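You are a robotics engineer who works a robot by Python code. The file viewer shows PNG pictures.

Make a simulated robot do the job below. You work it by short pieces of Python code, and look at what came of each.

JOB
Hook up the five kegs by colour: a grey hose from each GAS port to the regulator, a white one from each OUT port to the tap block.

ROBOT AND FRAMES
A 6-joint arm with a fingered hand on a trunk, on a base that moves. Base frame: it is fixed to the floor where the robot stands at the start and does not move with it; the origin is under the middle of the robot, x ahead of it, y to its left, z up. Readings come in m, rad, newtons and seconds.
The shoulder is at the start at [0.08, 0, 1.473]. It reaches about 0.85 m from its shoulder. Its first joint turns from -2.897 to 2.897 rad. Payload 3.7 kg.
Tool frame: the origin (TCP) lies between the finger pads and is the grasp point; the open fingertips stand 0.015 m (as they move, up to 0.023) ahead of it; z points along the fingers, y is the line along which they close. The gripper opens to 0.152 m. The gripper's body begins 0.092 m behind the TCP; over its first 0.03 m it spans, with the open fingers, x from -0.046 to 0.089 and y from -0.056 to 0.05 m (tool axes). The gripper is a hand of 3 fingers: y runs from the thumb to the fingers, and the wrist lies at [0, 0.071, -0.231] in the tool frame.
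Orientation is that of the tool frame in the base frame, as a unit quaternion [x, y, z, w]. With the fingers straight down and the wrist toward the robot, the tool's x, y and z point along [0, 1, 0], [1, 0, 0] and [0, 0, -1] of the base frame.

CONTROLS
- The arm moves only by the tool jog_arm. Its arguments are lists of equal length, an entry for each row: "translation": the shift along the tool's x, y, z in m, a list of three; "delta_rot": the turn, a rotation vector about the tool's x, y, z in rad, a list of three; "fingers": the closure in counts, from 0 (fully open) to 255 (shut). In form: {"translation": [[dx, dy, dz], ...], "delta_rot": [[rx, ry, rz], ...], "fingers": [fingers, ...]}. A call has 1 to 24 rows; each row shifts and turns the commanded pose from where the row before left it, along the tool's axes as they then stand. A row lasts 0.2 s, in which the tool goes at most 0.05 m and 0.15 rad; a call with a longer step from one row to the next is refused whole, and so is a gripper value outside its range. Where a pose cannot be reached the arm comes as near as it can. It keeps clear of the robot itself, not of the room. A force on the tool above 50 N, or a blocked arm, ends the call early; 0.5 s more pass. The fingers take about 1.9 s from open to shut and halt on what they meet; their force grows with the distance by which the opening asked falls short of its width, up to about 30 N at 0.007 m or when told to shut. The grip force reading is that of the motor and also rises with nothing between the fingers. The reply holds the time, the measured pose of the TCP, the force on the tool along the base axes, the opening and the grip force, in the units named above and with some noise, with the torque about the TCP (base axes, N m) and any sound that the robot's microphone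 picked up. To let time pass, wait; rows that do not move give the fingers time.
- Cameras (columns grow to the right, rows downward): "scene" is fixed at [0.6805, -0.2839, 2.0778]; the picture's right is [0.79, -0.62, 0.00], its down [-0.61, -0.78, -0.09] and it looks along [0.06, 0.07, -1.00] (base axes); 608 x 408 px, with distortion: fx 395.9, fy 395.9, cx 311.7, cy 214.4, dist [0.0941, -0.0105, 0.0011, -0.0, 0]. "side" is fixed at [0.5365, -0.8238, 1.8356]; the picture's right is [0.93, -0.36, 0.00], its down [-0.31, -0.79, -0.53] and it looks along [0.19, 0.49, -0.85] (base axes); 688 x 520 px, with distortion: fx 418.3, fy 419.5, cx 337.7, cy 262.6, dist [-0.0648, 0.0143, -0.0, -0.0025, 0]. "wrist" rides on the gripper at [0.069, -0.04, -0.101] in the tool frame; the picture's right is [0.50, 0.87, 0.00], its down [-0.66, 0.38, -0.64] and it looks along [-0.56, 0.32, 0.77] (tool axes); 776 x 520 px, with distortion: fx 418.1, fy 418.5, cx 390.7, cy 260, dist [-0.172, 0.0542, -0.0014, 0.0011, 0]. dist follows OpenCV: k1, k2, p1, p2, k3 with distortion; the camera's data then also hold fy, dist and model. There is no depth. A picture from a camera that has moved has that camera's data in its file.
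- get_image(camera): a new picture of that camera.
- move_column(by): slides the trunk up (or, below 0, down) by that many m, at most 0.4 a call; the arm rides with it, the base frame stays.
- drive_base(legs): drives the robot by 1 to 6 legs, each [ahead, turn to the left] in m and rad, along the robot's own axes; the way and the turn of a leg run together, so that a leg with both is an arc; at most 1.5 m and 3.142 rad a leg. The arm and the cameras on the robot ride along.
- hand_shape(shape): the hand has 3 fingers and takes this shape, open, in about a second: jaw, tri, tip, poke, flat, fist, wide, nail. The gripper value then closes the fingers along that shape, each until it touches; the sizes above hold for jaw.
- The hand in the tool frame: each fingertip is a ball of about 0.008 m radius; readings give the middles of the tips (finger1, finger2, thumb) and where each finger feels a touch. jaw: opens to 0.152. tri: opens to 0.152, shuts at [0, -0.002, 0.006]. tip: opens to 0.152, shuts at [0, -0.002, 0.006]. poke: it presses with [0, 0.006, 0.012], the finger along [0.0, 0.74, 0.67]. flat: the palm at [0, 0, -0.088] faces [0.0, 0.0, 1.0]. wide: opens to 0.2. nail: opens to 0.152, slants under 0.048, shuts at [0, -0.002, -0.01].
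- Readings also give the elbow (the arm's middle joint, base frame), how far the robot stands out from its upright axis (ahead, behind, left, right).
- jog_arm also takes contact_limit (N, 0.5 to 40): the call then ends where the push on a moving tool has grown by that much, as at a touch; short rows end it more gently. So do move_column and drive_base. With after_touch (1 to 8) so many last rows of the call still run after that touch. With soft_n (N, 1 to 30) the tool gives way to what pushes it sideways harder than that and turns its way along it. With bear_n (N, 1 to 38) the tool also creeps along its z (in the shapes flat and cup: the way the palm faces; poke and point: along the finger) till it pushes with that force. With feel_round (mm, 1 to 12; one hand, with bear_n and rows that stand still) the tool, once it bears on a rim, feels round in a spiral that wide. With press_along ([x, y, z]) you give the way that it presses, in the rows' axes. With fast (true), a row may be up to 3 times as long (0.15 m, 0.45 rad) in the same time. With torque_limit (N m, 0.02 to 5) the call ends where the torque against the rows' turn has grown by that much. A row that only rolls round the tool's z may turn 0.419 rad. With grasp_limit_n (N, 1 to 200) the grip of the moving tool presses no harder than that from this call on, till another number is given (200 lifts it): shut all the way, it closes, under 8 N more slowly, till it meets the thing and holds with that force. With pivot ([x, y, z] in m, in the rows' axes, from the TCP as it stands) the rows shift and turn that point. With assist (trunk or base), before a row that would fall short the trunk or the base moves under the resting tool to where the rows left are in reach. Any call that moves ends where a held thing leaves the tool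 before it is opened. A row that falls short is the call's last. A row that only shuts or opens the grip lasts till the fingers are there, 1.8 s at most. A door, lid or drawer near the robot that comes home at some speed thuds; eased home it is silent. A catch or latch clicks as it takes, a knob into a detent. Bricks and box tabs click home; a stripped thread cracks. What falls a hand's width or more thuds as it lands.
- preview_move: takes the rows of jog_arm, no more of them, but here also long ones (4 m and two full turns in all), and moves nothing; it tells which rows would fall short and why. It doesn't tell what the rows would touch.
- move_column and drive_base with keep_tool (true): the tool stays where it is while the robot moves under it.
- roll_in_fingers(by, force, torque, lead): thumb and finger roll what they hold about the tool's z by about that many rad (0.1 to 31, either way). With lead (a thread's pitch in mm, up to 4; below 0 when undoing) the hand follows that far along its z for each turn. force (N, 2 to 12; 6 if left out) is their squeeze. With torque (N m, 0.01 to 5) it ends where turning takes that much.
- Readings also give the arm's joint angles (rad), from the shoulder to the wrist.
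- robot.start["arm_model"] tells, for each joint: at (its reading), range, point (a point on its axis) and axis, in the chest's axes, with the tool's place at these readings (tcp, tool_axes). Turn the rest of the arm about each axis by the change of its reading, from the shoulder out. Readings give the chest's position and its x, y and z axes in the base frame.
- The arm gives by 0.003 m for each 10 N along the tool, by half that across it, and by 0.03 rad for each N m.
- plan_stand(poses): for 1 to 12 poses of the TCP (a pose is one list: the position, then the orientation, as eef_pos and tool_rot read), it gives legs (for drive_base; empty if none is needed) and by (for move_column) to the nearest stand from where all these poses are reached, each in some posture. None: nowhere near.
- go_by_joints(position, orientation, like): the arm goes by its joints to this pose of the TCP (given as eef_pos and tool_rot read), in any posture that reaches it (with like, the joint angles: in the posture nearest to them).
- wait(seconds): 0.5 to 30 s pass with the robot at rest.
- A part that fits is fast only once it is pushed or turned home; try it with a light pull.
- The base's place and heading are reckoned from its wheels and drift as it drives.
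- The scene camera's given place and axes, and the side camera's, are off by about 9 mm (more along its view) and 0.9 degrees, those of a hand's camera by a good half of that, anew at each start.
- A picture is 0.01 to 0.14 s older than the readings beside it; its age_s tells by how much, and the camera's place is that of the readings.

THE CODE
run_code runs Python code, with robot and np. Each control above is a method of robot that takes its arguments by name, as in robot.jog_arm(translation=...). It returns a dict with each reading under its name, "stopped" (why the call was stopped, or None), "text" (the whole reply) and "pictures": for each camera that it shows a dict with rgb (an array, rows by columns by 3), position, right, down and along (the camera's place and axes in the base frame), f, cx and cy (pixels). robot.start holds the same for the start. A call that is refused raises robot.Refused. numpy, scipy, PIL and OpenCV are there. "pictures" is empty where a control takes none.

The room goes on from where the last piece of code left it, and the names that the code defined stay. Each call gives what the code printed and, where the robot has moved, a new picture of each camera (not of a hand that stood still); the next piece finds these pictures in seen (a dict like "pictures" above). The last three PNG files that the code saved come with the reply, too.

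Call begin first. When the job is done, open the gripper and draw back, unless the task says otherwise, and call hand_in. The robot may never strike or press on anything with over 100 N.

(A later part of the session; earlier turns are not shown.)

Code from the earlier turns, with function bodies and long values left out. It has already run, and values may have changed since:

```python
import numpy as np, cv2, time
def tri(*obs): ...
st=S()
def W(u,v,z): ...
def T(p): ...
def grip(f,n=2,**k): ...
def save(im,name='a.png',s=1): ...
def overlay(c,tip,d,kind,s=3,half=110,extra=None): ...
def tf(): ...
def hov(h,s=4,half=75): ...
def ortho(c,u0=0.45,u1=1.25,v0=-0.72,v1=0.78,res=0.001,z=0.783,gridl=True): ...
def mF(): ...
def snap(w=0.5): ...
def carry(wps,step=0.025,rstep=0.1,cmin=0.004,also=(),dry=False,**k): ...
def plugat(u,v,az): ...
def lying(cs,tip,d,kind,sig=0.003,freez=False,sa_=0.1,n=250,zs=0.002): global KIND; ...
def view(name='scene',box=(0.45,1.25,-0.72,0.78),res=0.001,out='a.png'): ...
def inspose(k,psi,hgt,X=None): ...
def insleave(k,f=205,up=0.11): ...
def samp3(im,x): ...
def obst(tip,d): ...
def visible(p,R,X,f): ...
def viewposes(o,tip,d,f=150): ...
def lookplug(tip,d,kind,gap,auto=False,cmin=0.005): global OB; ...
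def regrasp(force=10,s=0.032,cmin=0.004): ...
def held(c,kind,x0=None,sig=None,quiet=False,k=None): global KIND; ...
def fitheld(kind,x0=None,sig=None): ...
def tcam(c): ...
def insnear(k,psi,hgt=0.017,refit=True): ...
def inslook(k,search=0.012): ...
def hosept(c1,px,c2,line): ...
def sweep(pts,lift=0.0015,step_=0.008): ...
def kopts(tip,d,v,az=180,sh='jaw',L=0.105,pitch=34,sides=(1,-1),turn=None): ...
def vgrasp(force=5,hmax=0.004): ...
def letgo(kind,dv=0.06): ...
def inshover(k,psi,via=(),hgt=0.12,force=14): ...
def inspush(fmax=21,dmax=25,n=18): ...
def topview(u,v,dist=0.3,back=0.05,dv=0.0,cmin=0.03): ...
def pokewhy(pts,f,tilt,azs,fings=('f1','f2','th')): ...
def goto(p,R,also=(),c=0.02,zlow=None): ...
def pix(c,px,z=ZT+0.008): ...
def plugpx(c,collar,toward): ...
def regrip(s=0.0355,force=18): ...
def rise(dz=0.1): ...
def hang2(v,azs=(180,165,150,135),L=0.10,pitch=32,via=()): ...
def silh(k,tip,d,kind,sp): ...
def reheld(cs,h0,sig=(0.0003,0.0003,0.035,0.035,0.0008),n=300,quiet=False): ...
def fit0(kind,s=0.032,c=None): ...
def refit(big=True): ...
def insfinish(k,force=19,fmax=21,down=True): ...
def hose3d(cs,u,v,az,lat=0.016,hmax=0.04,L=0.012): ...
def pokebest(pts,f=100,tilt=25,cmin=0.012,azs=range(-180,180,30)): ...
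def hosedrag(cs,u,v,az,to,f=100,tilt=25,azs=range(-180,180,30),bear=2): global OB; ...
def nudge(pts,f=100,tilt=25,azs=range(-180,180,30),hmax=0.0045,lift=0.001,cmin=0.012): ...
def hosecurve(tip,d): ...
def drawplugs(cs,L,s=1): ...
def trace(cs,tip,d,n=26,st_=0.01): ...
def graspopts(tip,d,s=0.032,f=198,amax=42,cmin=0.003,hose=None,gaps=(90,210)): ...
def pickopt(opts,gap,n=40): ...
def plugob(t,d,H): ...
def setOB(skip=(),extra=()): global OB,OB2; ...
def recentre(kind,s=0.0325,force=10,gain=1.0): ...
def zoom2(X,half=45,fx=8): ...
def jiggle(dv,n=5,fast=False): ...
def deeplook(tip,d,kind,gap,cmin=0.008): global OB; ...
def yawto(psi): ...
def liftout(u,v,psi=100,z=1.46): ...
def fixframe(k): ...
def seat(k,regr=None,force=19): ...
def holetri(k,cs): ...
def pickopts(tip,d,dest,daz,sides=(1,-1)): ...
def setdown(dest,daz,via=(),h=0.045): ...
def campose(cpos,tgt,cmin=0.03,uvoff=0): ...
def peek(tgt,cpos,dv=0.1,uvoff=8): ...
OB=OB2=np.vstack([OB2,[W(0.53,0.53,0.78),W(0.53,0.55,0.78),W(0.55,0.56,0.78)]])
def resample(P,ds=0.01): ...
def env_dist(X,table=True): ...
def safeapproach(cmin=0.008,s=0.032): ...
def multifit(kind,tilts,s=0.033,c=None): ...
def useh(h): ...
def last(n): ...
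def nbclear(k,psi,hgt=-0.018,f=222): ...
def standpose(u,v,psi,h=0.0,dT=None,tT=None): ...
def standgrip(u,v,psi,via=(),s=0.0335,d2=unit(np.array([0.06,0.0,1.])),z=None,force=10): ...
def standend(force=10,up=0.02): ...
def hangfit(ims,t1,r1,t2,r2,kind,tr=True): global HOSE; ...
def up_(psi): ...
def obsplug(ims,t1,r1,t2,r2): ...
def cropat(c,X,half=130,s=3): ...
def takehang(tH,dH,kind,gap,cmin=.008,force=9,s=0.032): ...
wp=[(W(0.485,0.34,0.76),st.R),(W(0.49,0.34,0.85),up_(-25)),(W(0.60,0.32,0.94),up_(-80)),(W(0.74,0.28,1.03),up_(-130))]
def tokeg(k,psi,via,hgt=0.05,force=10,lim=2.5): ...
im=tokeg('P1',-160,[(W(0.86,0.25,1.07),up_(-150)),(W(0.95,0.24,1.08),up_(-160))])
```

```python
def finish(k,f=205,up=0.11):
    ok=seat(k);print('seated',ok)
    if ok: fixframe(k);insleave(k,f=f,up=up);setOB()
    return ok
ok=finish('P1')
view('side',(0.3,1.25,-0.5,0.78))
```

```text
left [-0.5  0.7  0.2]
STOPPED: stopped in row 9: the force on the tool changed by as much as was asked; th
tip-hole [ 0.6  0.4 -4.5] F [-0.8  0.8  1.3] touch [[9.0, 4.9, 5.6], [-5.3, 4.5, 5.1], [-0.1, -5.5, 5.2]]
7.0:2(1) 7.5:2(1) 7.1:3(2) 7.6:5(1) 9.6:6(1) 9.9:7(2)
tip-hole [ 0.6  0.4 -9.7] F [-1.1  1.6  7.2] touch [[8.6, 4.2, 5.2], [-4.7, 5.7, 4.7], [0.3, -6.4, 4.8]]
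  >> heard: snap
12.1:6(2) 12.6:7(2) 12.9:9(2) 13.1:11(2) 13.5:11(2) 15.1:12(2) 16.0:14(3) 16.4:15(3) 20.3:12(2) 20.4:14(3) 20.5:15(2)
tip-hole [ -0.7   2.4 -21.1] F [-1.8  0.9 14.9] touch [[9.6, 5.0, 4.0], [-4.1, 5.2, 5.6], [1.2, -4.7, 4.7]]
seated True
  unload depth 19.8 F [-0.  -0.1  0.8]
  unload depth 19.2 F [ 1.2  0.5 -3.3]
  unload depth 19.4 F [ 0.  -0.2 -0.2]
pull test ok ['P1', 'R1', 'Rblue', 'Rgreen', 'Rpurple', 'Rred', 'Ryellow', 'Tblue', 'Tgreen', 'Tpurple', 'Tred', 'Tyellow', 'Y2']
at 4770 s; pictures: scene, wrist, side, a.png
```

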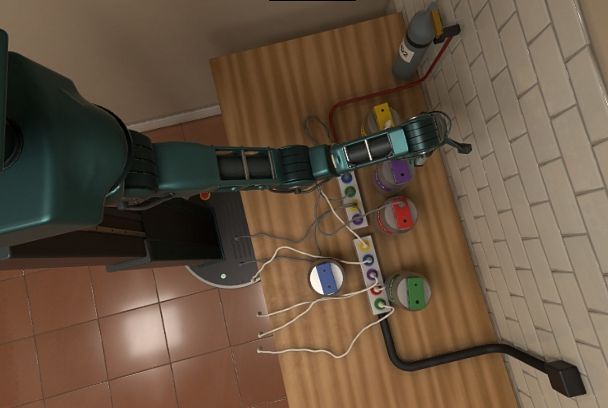

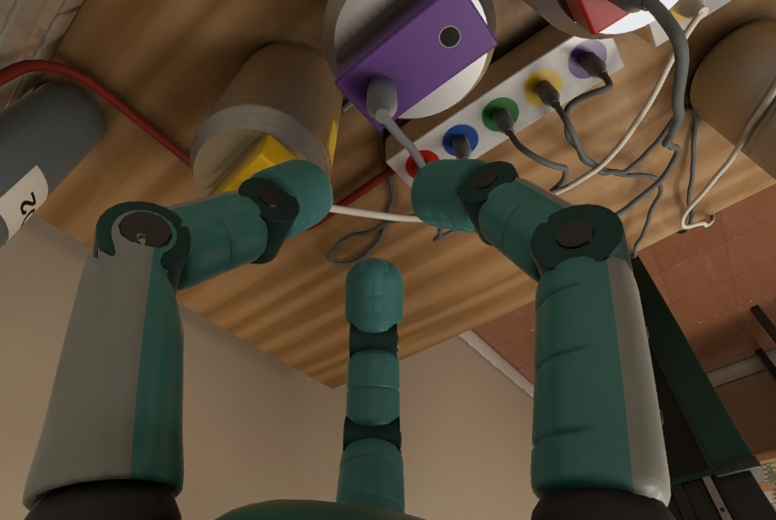

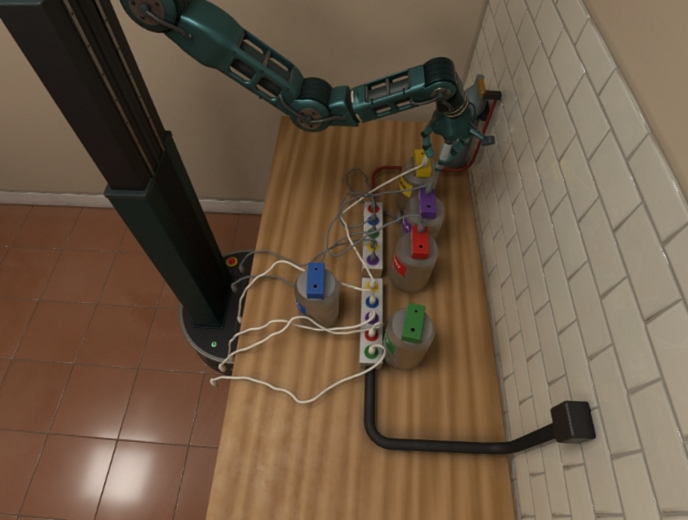

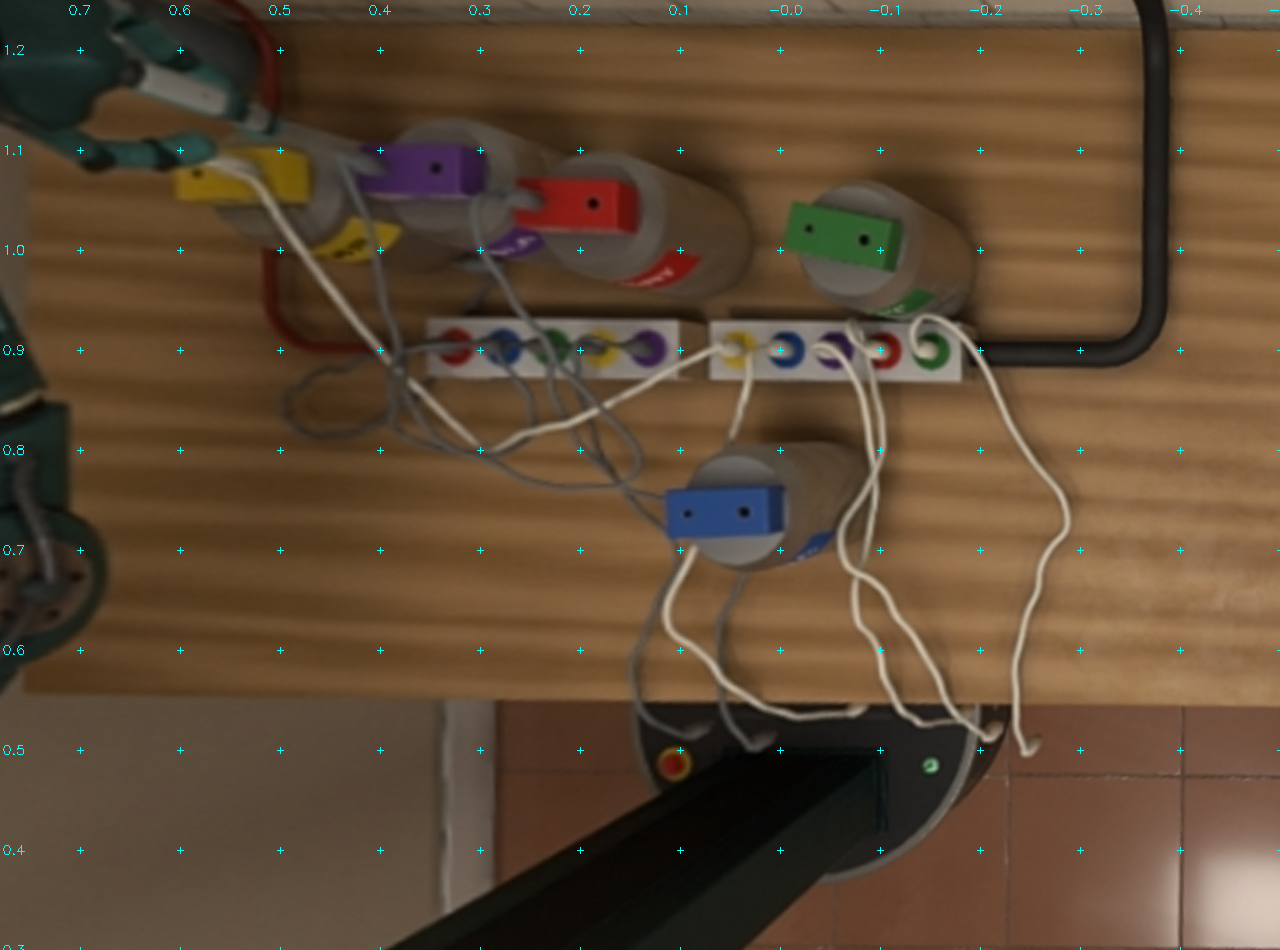

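```python
rise(0.06);grip(0,3)
cA=topview(0.93,0.34,0.30,back=0.10,dv=0.20)
save(cA['rgb'],'a.png',s=2);print(T(st.cp),T(cA['position']))
```

```text
[0.392  0.2435 1.4709] [0.8325 0.5405 1.0861]
at 4778 s; pictures: scene, wrist, side, a.png
```

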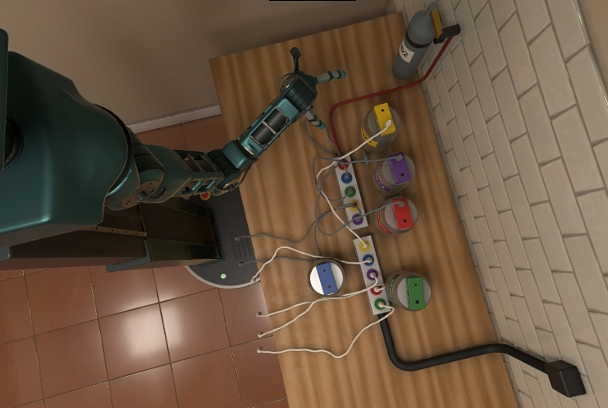

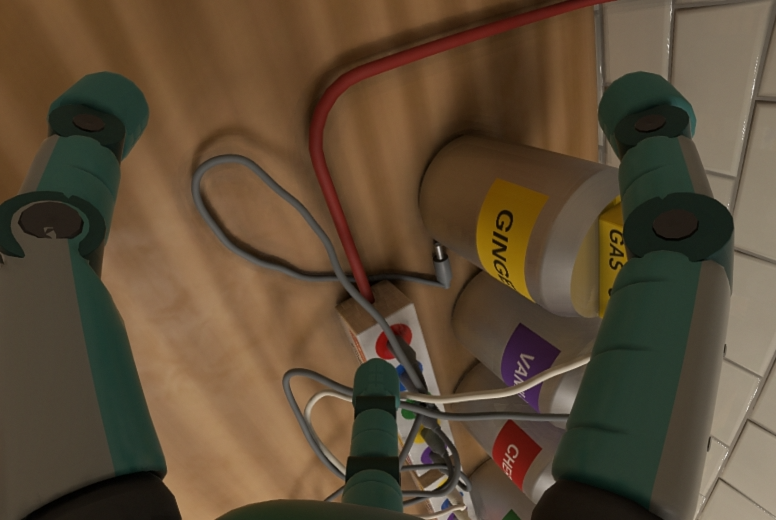

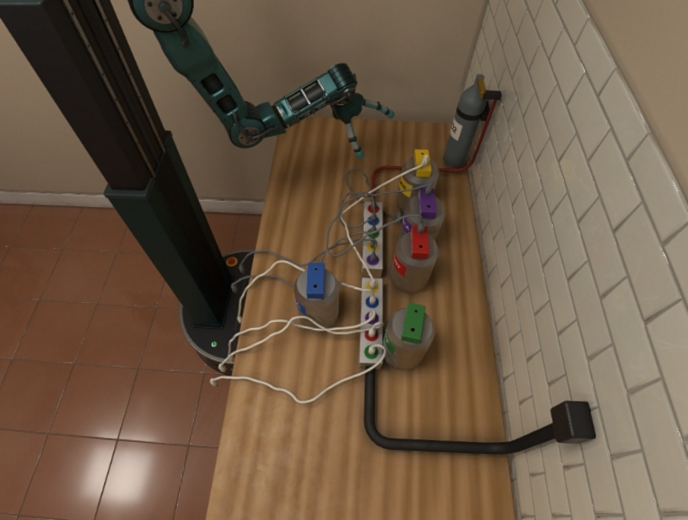

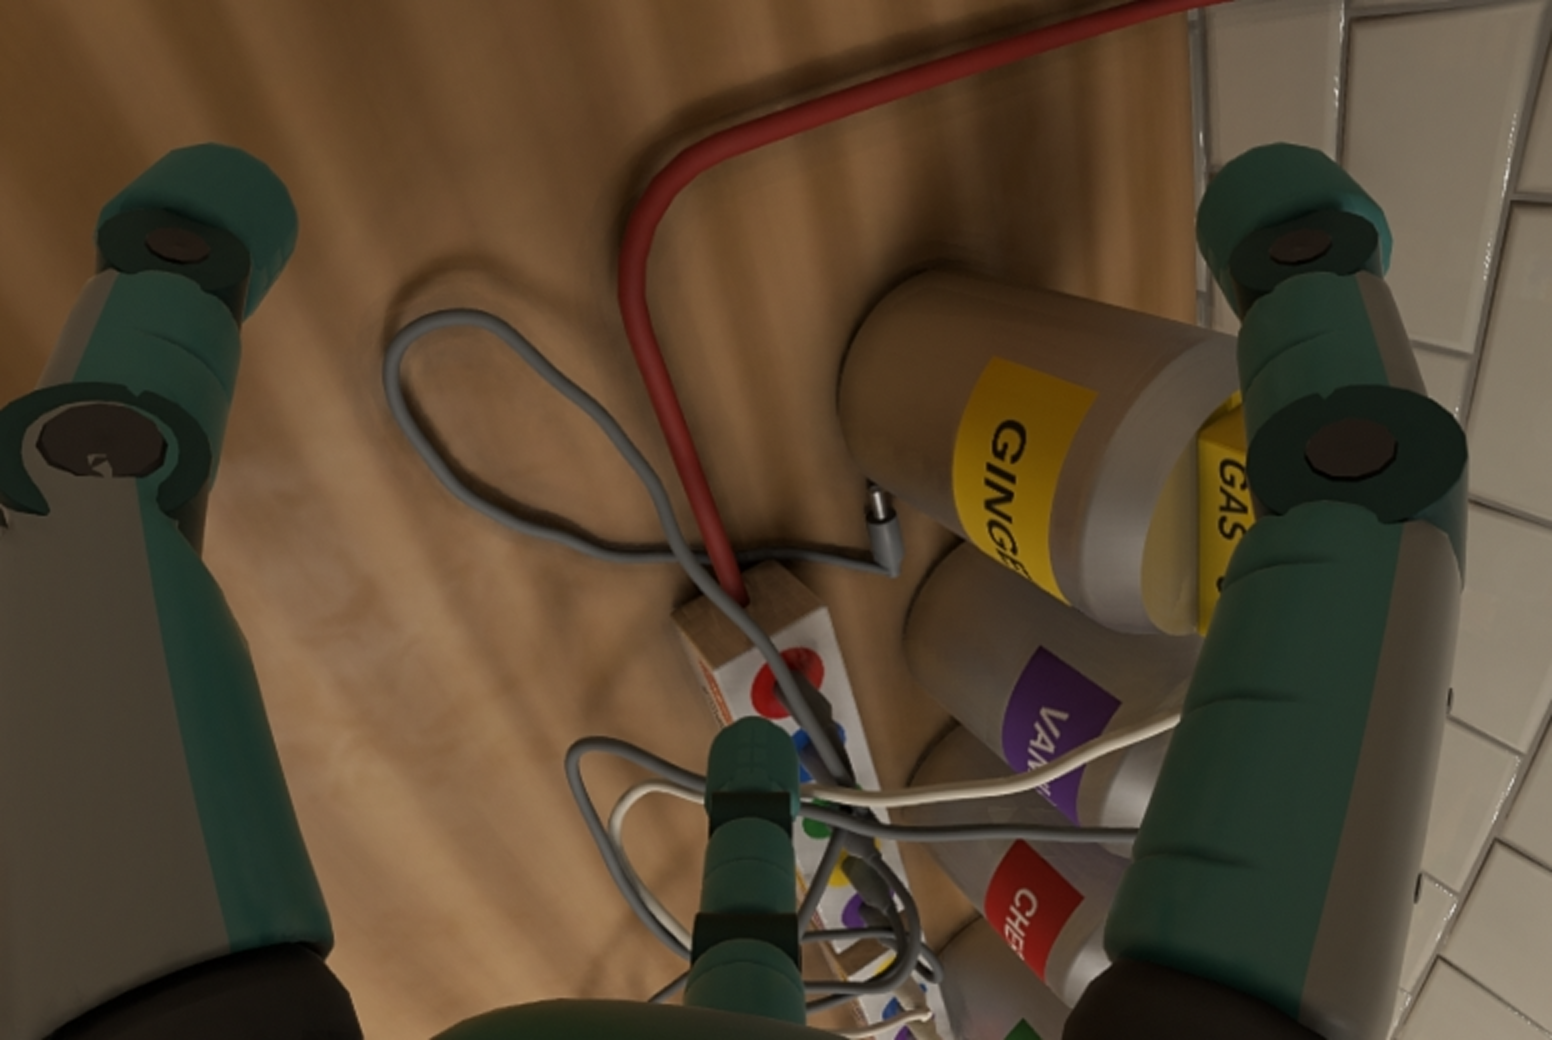

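```python
cT=topview(0.87,0.37,0.32,back=0.06,dv=0.08)
print(T(st.cp),T(cT['position']));save(ortho(cT,0.65,1.08,0.15,0.62,0.0004,z=0.783),'a.png')
print(last('pokedrag'),last('poketouch'),last('sweep'),last('hose3d'))
```

```text
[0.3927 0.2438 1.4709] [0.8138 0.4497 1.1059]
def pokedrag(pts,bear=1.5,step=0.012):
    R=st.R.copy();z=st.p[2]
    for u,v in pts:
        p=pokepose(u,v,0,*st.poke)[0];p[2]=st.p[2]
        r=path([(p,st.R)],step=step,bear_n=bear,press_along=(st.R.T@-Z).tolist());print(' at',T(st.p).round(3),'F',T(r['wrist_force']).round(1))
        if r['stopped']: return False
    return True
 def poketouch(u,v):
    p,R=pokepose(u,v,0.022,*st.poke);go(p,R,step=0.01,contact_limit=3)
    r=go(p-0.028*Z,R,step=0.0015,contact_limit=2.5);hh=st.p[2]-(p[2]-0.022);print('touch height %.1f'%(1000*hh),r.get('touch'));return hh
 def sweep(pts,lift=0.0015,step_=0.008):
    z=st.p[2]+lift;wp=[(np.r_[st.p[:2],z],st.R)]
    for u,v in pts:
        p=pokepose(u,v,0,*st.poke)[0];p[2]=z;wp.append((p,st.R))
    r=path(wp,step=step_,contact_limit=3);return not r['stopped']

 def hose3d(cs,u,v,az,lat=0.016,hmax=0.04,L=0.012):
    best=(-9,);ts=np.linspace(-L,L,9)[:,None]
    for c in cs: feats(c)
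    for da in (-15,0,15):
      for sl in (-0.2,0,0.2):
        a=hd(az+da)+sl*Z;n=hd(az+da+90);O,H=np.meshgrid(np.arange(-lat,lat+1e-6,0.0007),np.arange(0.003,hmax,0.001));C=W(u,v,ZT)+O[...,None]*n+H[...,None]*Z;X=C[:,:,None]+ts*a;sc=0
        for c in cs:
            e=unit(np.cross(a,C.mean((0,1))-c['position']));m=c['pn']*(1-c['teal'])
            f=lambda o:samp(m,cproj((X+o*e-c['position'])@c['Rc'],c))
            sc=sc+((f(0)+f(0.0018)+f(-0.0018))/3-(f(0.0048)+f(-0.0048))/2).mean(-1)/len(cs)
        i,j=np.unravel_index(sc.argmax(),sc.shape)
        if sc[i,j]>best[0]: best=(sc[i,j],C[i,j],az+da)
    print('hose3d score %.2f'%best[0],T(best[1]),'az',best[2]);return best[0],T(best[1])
at 4780 s; pictures: scene, wrist, side, a.png
```

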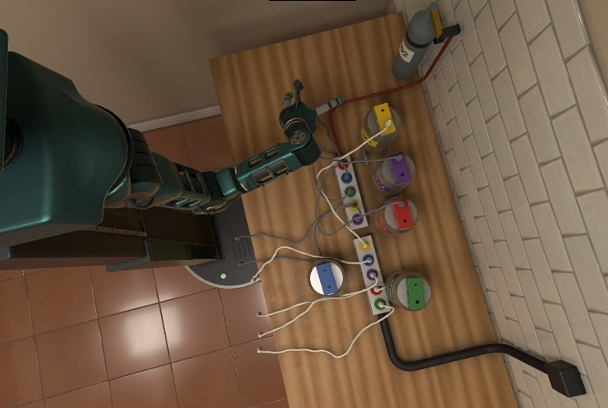

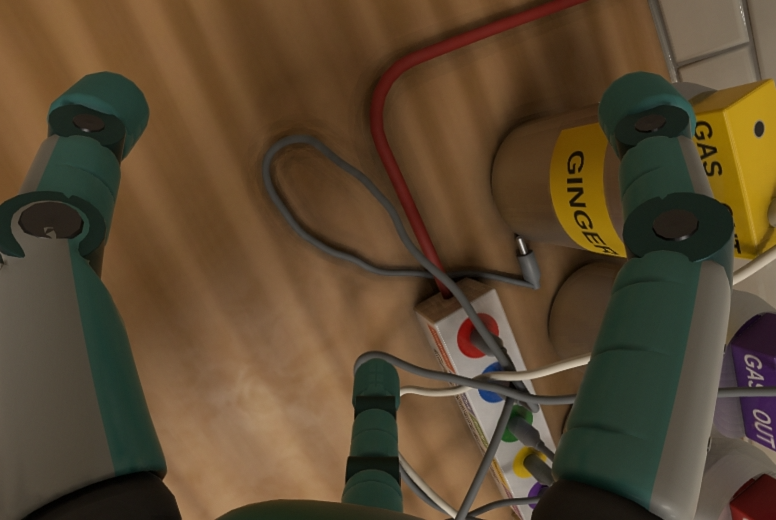

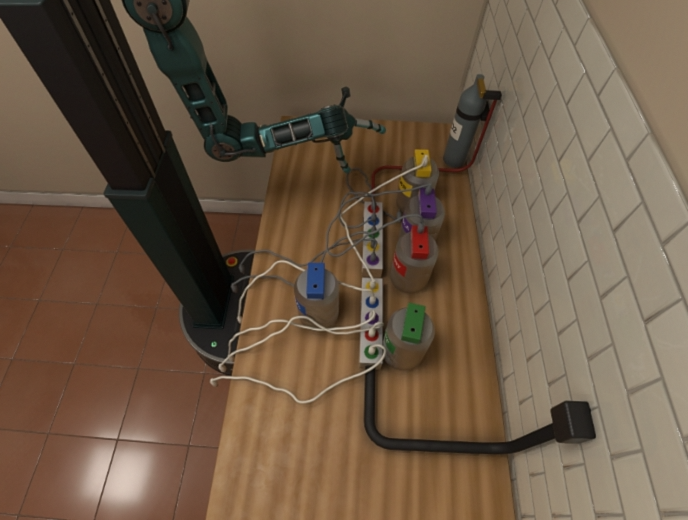

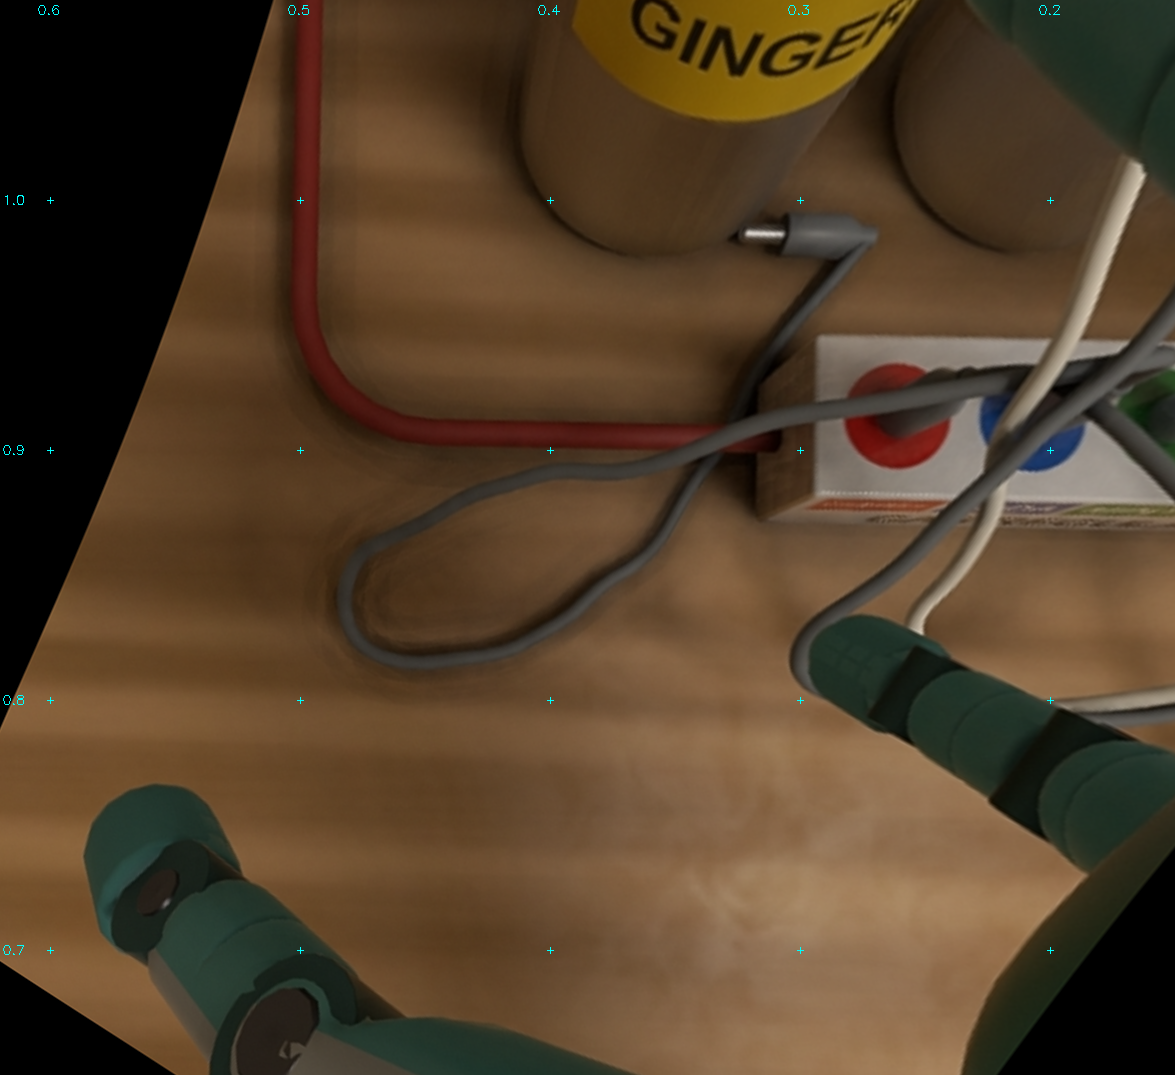

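```python
Xb=tri((cA,(290,377)),(cT,(360,360)))[0];print('bight',T(Xb))
extraOB=np.array([Xb,Xb+W(0.03,-0.02,0.02)-W(0,0,0),W(0.88,0.28,0.95),W(0.82,0.26,0.88),W(0.885,0.36,0.865),W(0.885,0.32,0.885)])
setOB();OB=np.vstack([OB,extraOB]);OB2=OB
ok=hosedrag([cA,cT],0.836,0.389,135,[(0.80,0.405),(0.76,0.42)],bear=3.5);print(ok)
snap();view('side',(0.3,1.25,-0.5,0.78))
```

```text
bight [0.8118 0.3308 0.8487]
poke (np.float64(0.2507718888532344), 'f1', -30)
  stand -> [0.44  0.244 1.472]
hose3d score 0.77 [0.8364 0.3894 0.784 ] az 135
STOPPED: stopped in row 14: the force on the tool changed by as much as was asked; t
touch height 4.9 None
 at [0.759 0.428 0.822] F [ 2. -1.  3.]
 at [0.719 0.445 0.822] F [ 1.5 -1.7  2.7]
True
at 4797 s; pictures: scene, wrist, side, a.png
```

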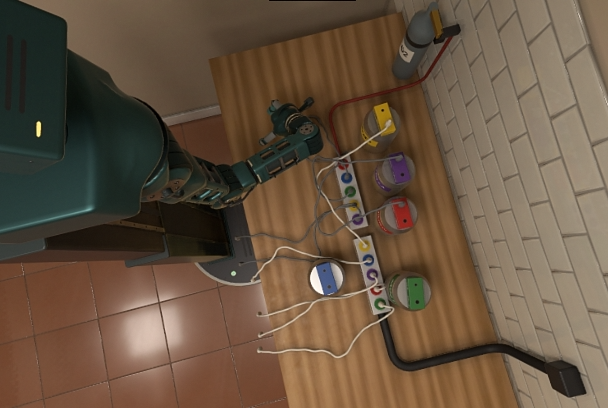

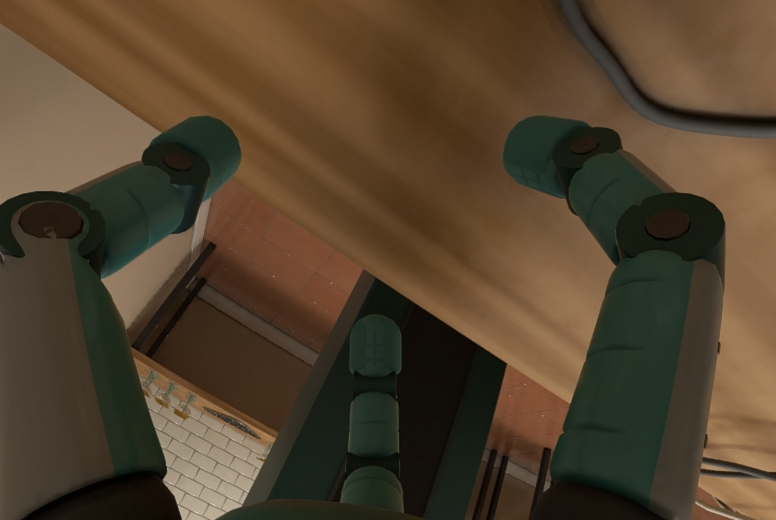

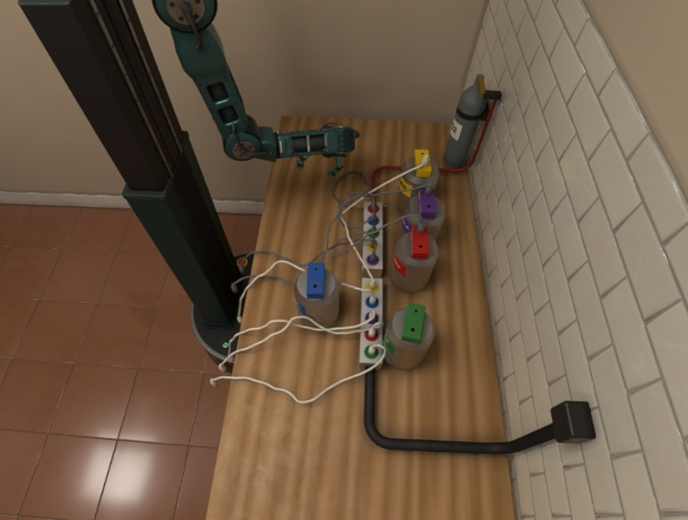

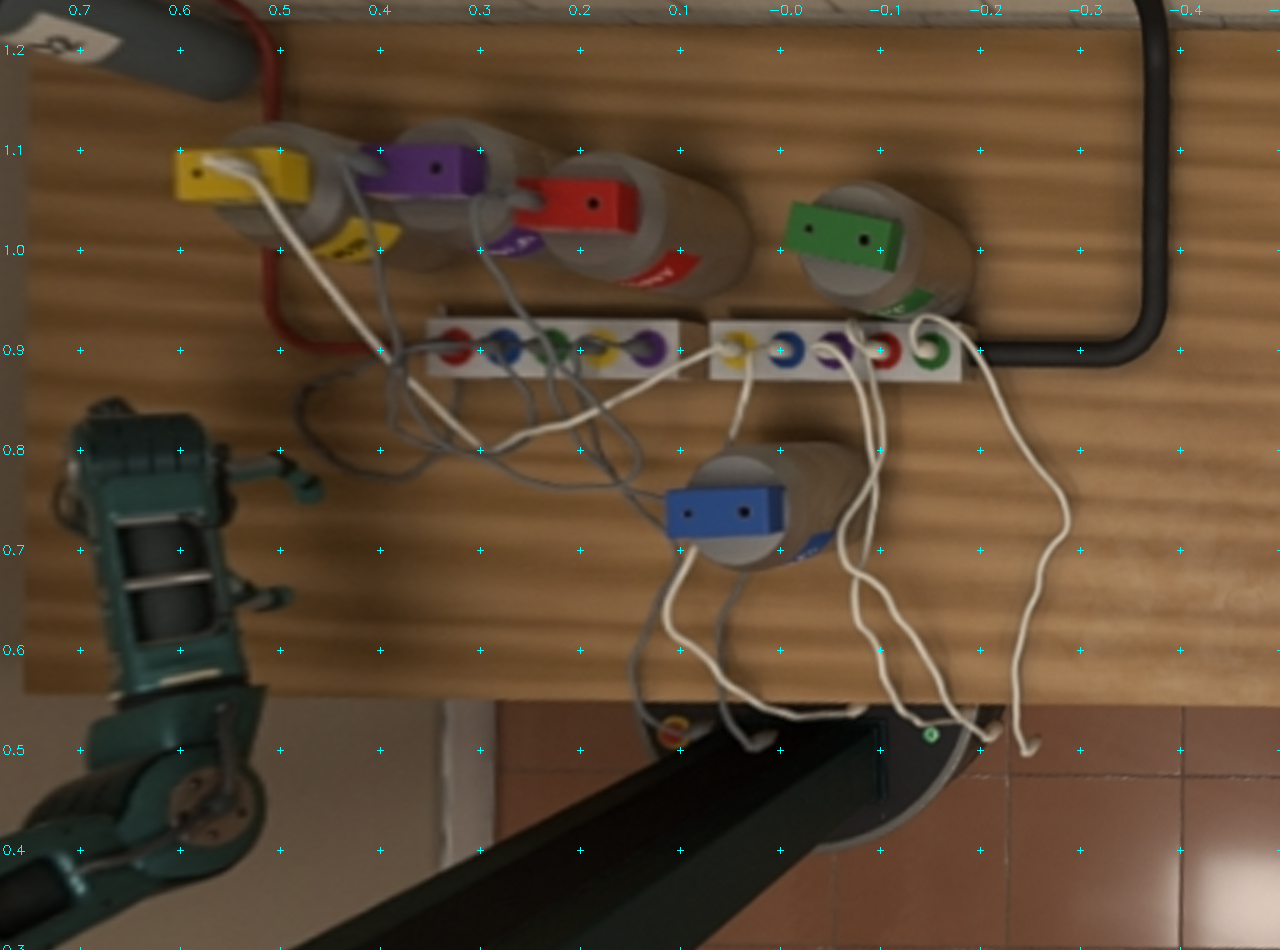

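```python
rise(0.1);grip(0,3)
cT=topview(0.86,0.36,0.32,back=0.06,dv=0.10)
print(T(st.cp),T(cT['position']));save(ortho(cT,0.65,1.08,0.15,0.62,0.0004,z=0.783),'a.png')
```

```text
[0.4393 0.2437 1.4726] [0.8056 0.4597 1.1066]
at 4804 s; pictures: scene, wrist, side, a.png
```

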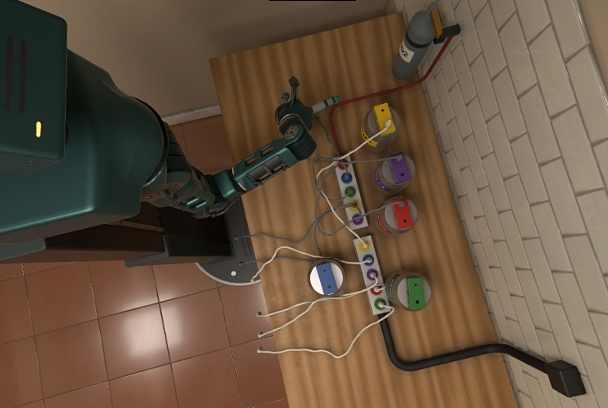

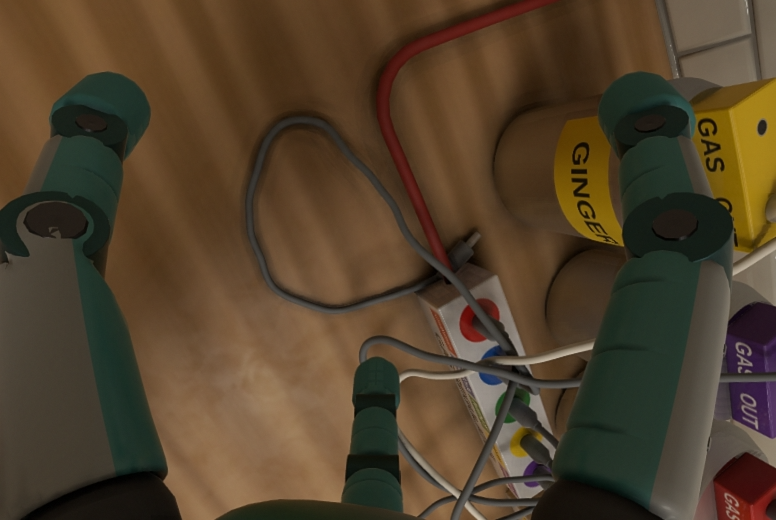

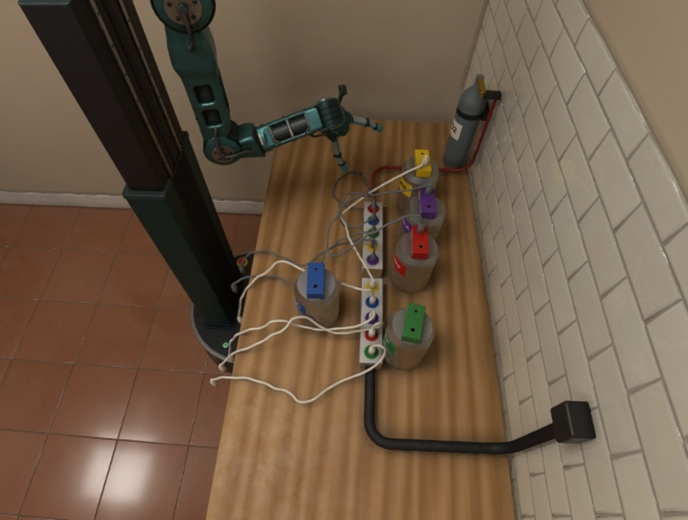

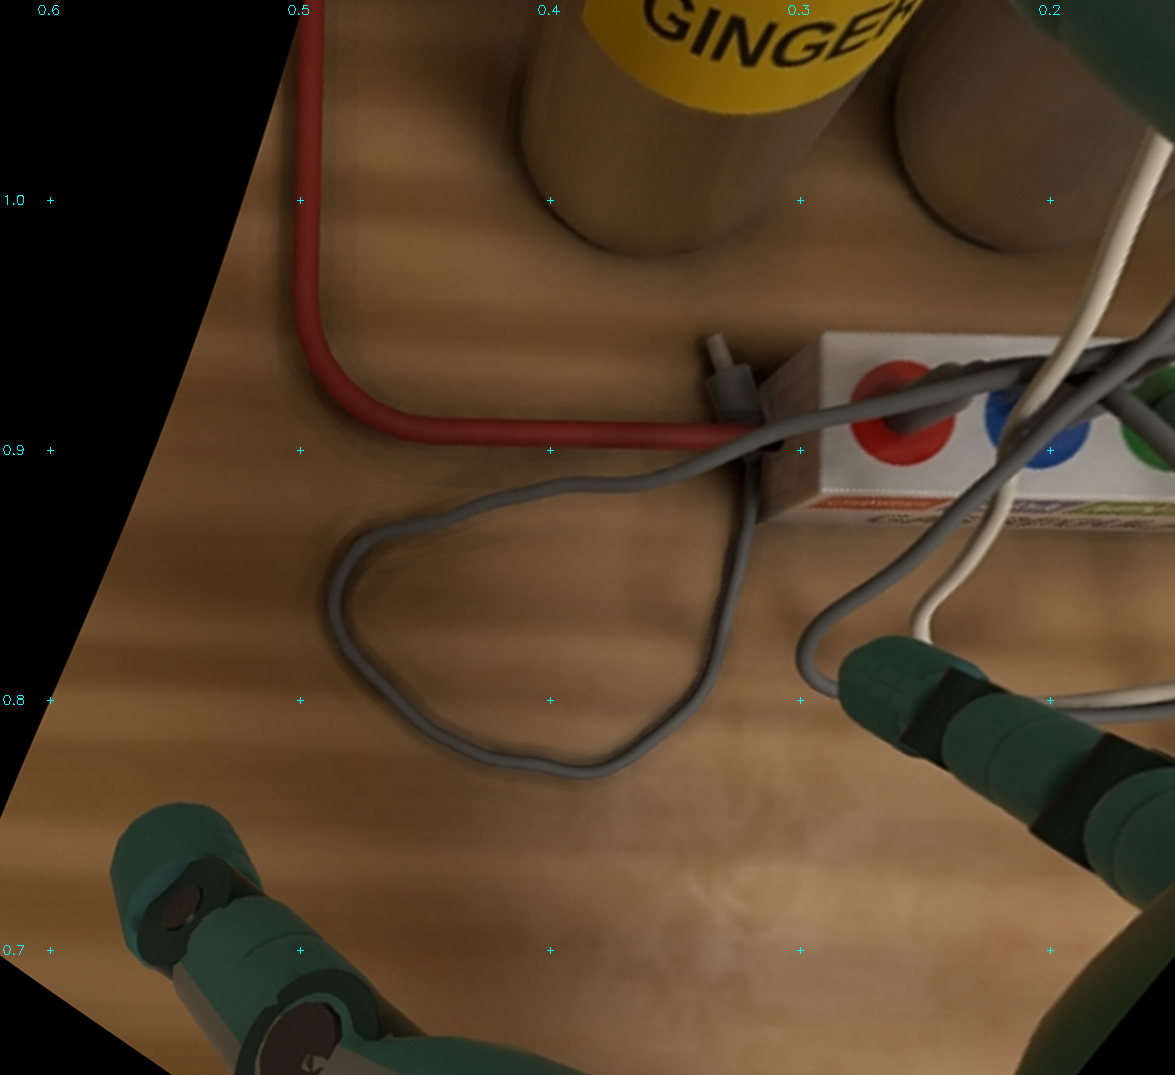

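```python
ok=hosedrag([cT],0.786,0.359,135,[(0.74,0.385),(0.69,0.425),(0.645,0.465)],bear=3.0);print(ok)
rise(0.1);grip(0,3)
cT=topview(0.76,0.41,0.30,back=0.05,dv=0.04)
print(T(st.cp),T(cT['position']));save(ortho(cT,0.53,0.98,0.15,0.65,0.0004,z=0.783),'a.png')
```

```text
poke (np.float64(0.25780433282531035), 'f1', -30)
  stand -> [0.399 0.244 1.471]
hose3d score 0.69 [0.7854 0.3584 0.782 ] az 135
STOPPED: stopped in row 13: the force on the tool changed by as much as was asked; t
touch height 5.3 None
 at [0.698 0.409 0.822] F [-1.  -0.   0.5]
 at [0.651 0.447 0.818] F [ 0.5 -0.9  4. ]
 at [0.603 0.489 0.818] F [ 0.5 -0.8  2.5]
True
  stand -> [0.319 0.246 1.471]
[0.3221 0.2457 1.4724] [0.7164 0.4492 1.0858]
at 4832 s; pictures: scene, wrist, side, a.png
```

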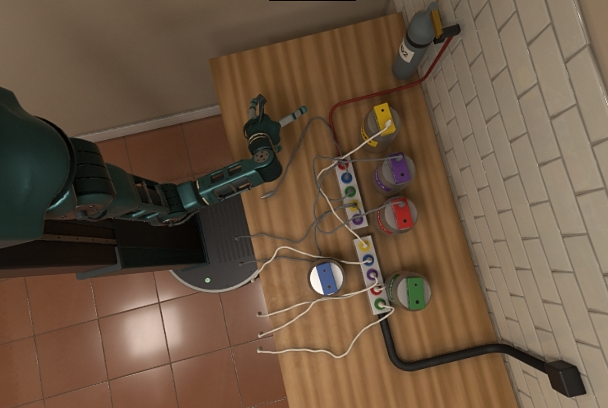

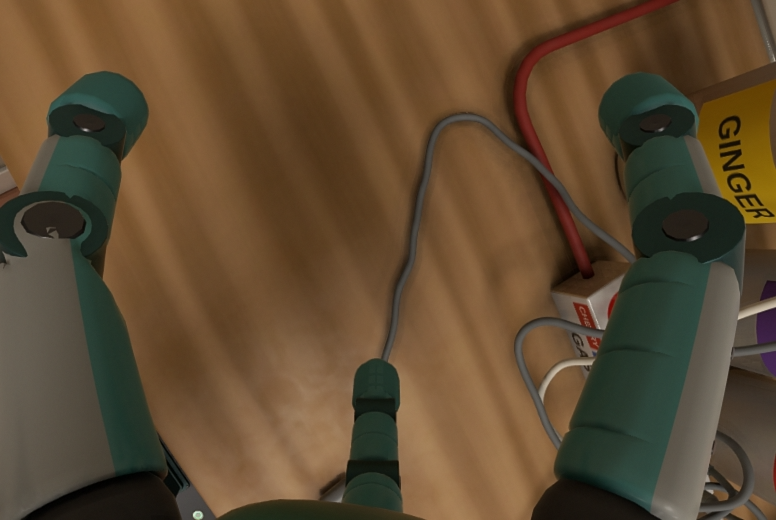

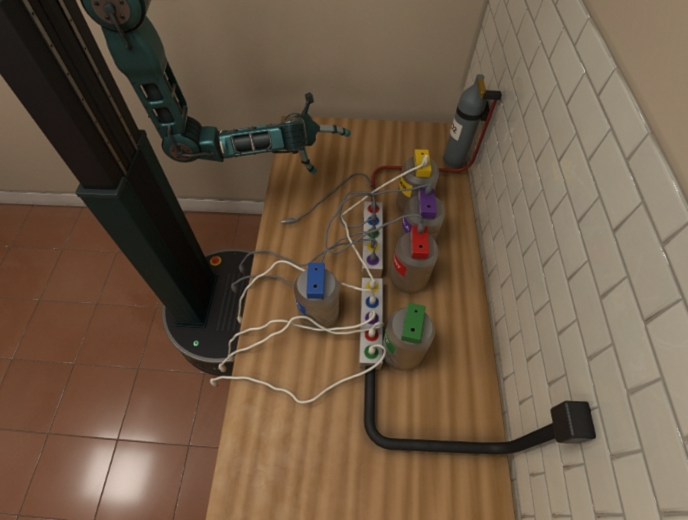

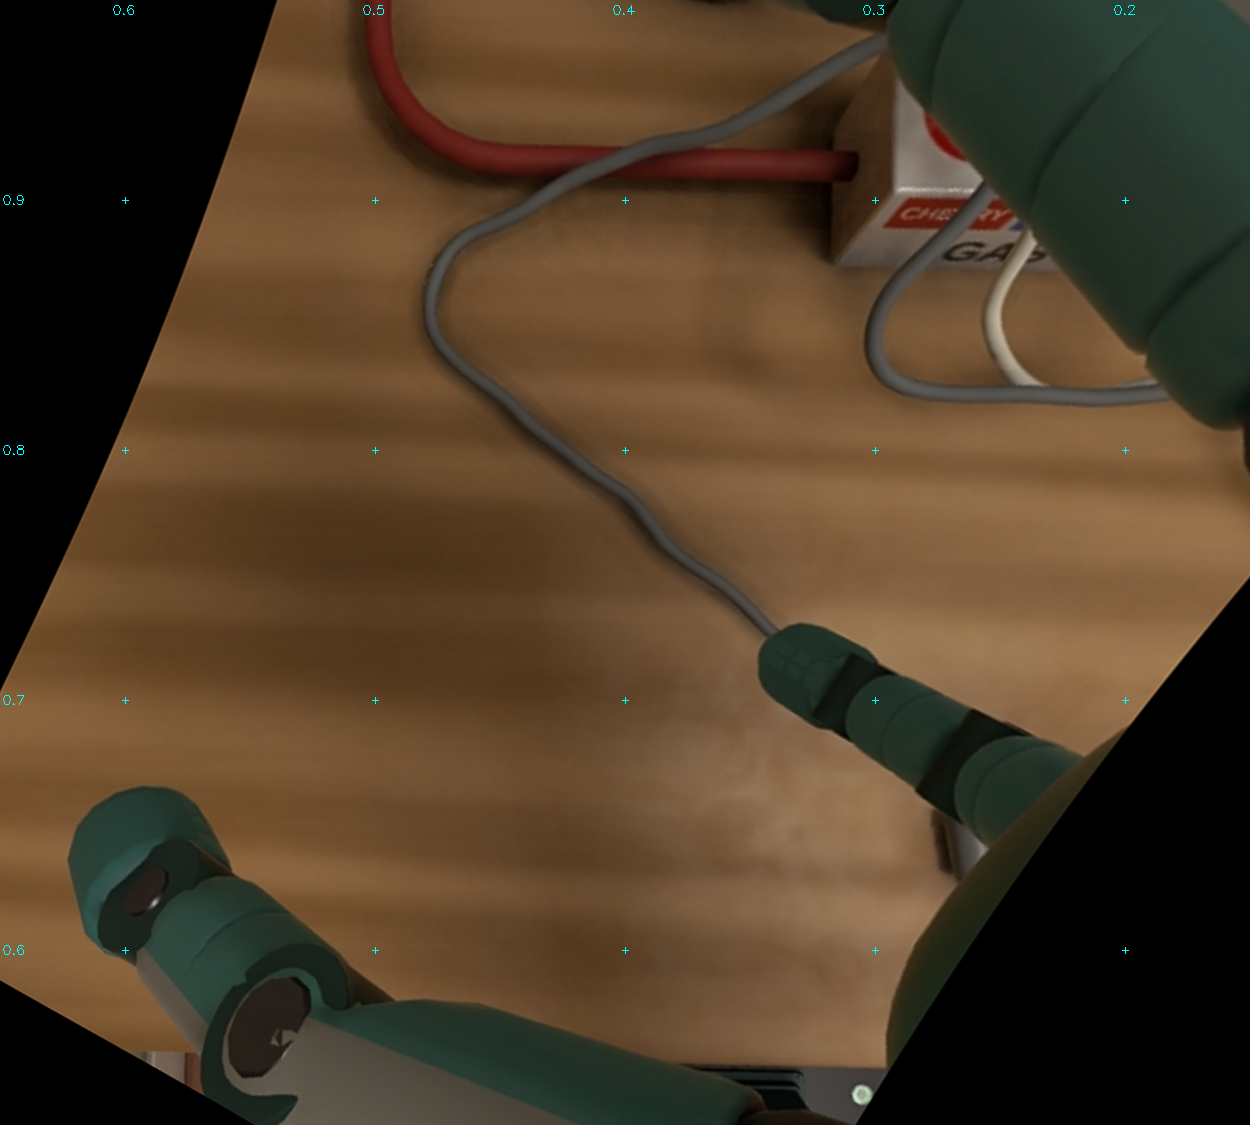

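```python
setOB()
cT=topview(0.66,0.27,0.28,back=0.03)
print(T(st.cp),T(cT['position']));save(ortho(cT,0.5,0.85,0.08,0.5,0.0004,z=0.787),'a.png')
```

```text
[0.3221 0.2458 1.4724] [0.6235 0.2698 1.0635]
at 4840 s; pictures: scene, wrist, side, a.png
```

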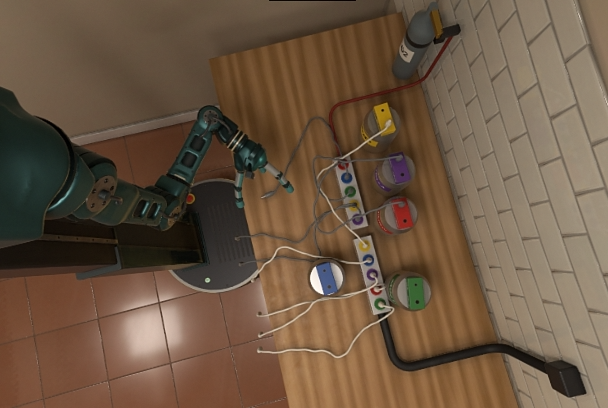

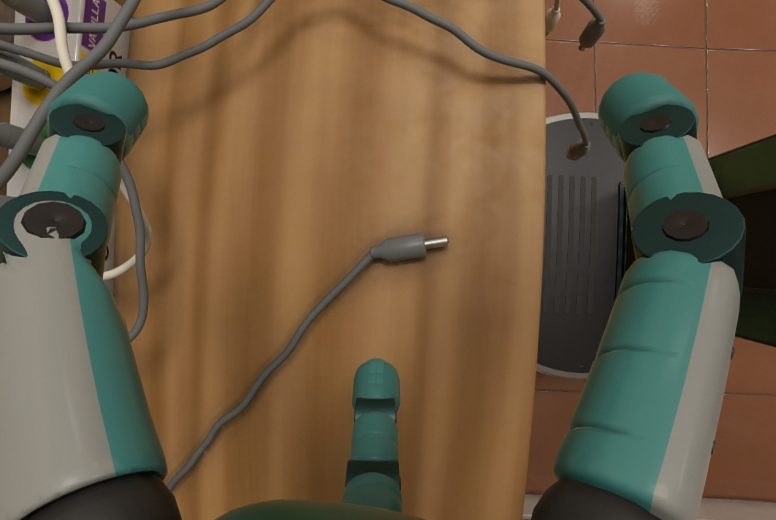

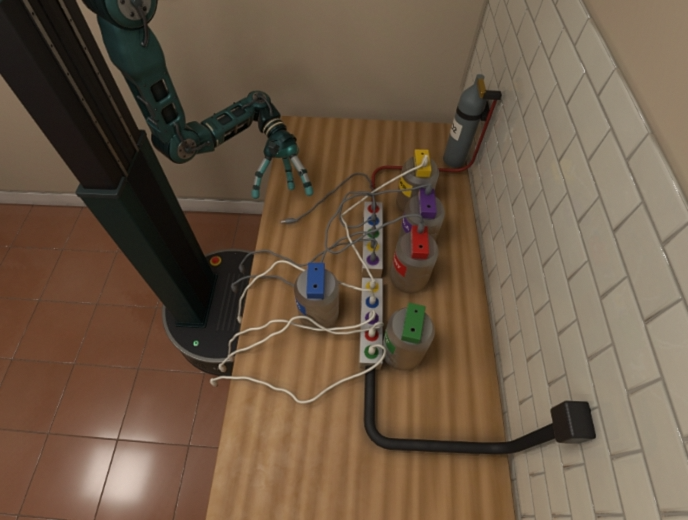

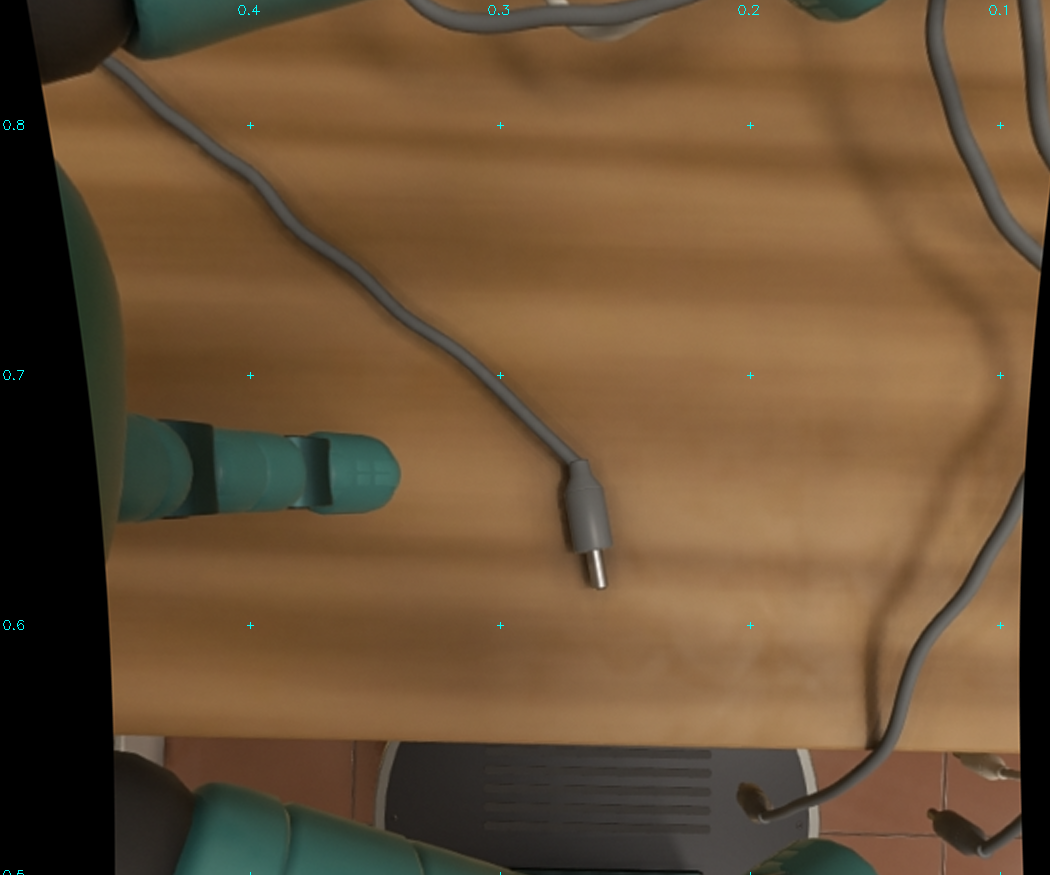

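```python
tip,d=lying(cT,*plugat(0.615,0.260,-171),'g',.003)
save(overlay(cT,tip,d,'g'),'a.png')
kopts(tip,d,0.39,az=180,L=0.12)
```

```text
fit score 0.94 rms 0.28 n 94 tip [0.6151 0.2601 0.787 ] az -170.6 el 0.0 moved [ 0.1  0.1 -0. ]
side 1 k 0 phi -81 [0.24 0.25 1.47] q7 2.05 clr 0.145 block hang (2, array([-0.1 ,  0.25,  1.22]))
side 1 k 2 phi 159 [0.32 0.25 1.47] q7 -1.22 clr 0.179 block hang (1, array([0.16, 0.25, 1.47]))
side -1 k 1 phi -141 [0.24 0.25 1.47] q7 -2.35 clr 0.159 kegB hang (1, array([0.08, 0.25, 1.42]))
side -1 k 2 phi -21 [0.24 0.25 1.47] q7 1.10 clr 0.152 block hang (2, array([0.04, 0.25, 1.42]))
at 4840 s; pictures: a.png
```

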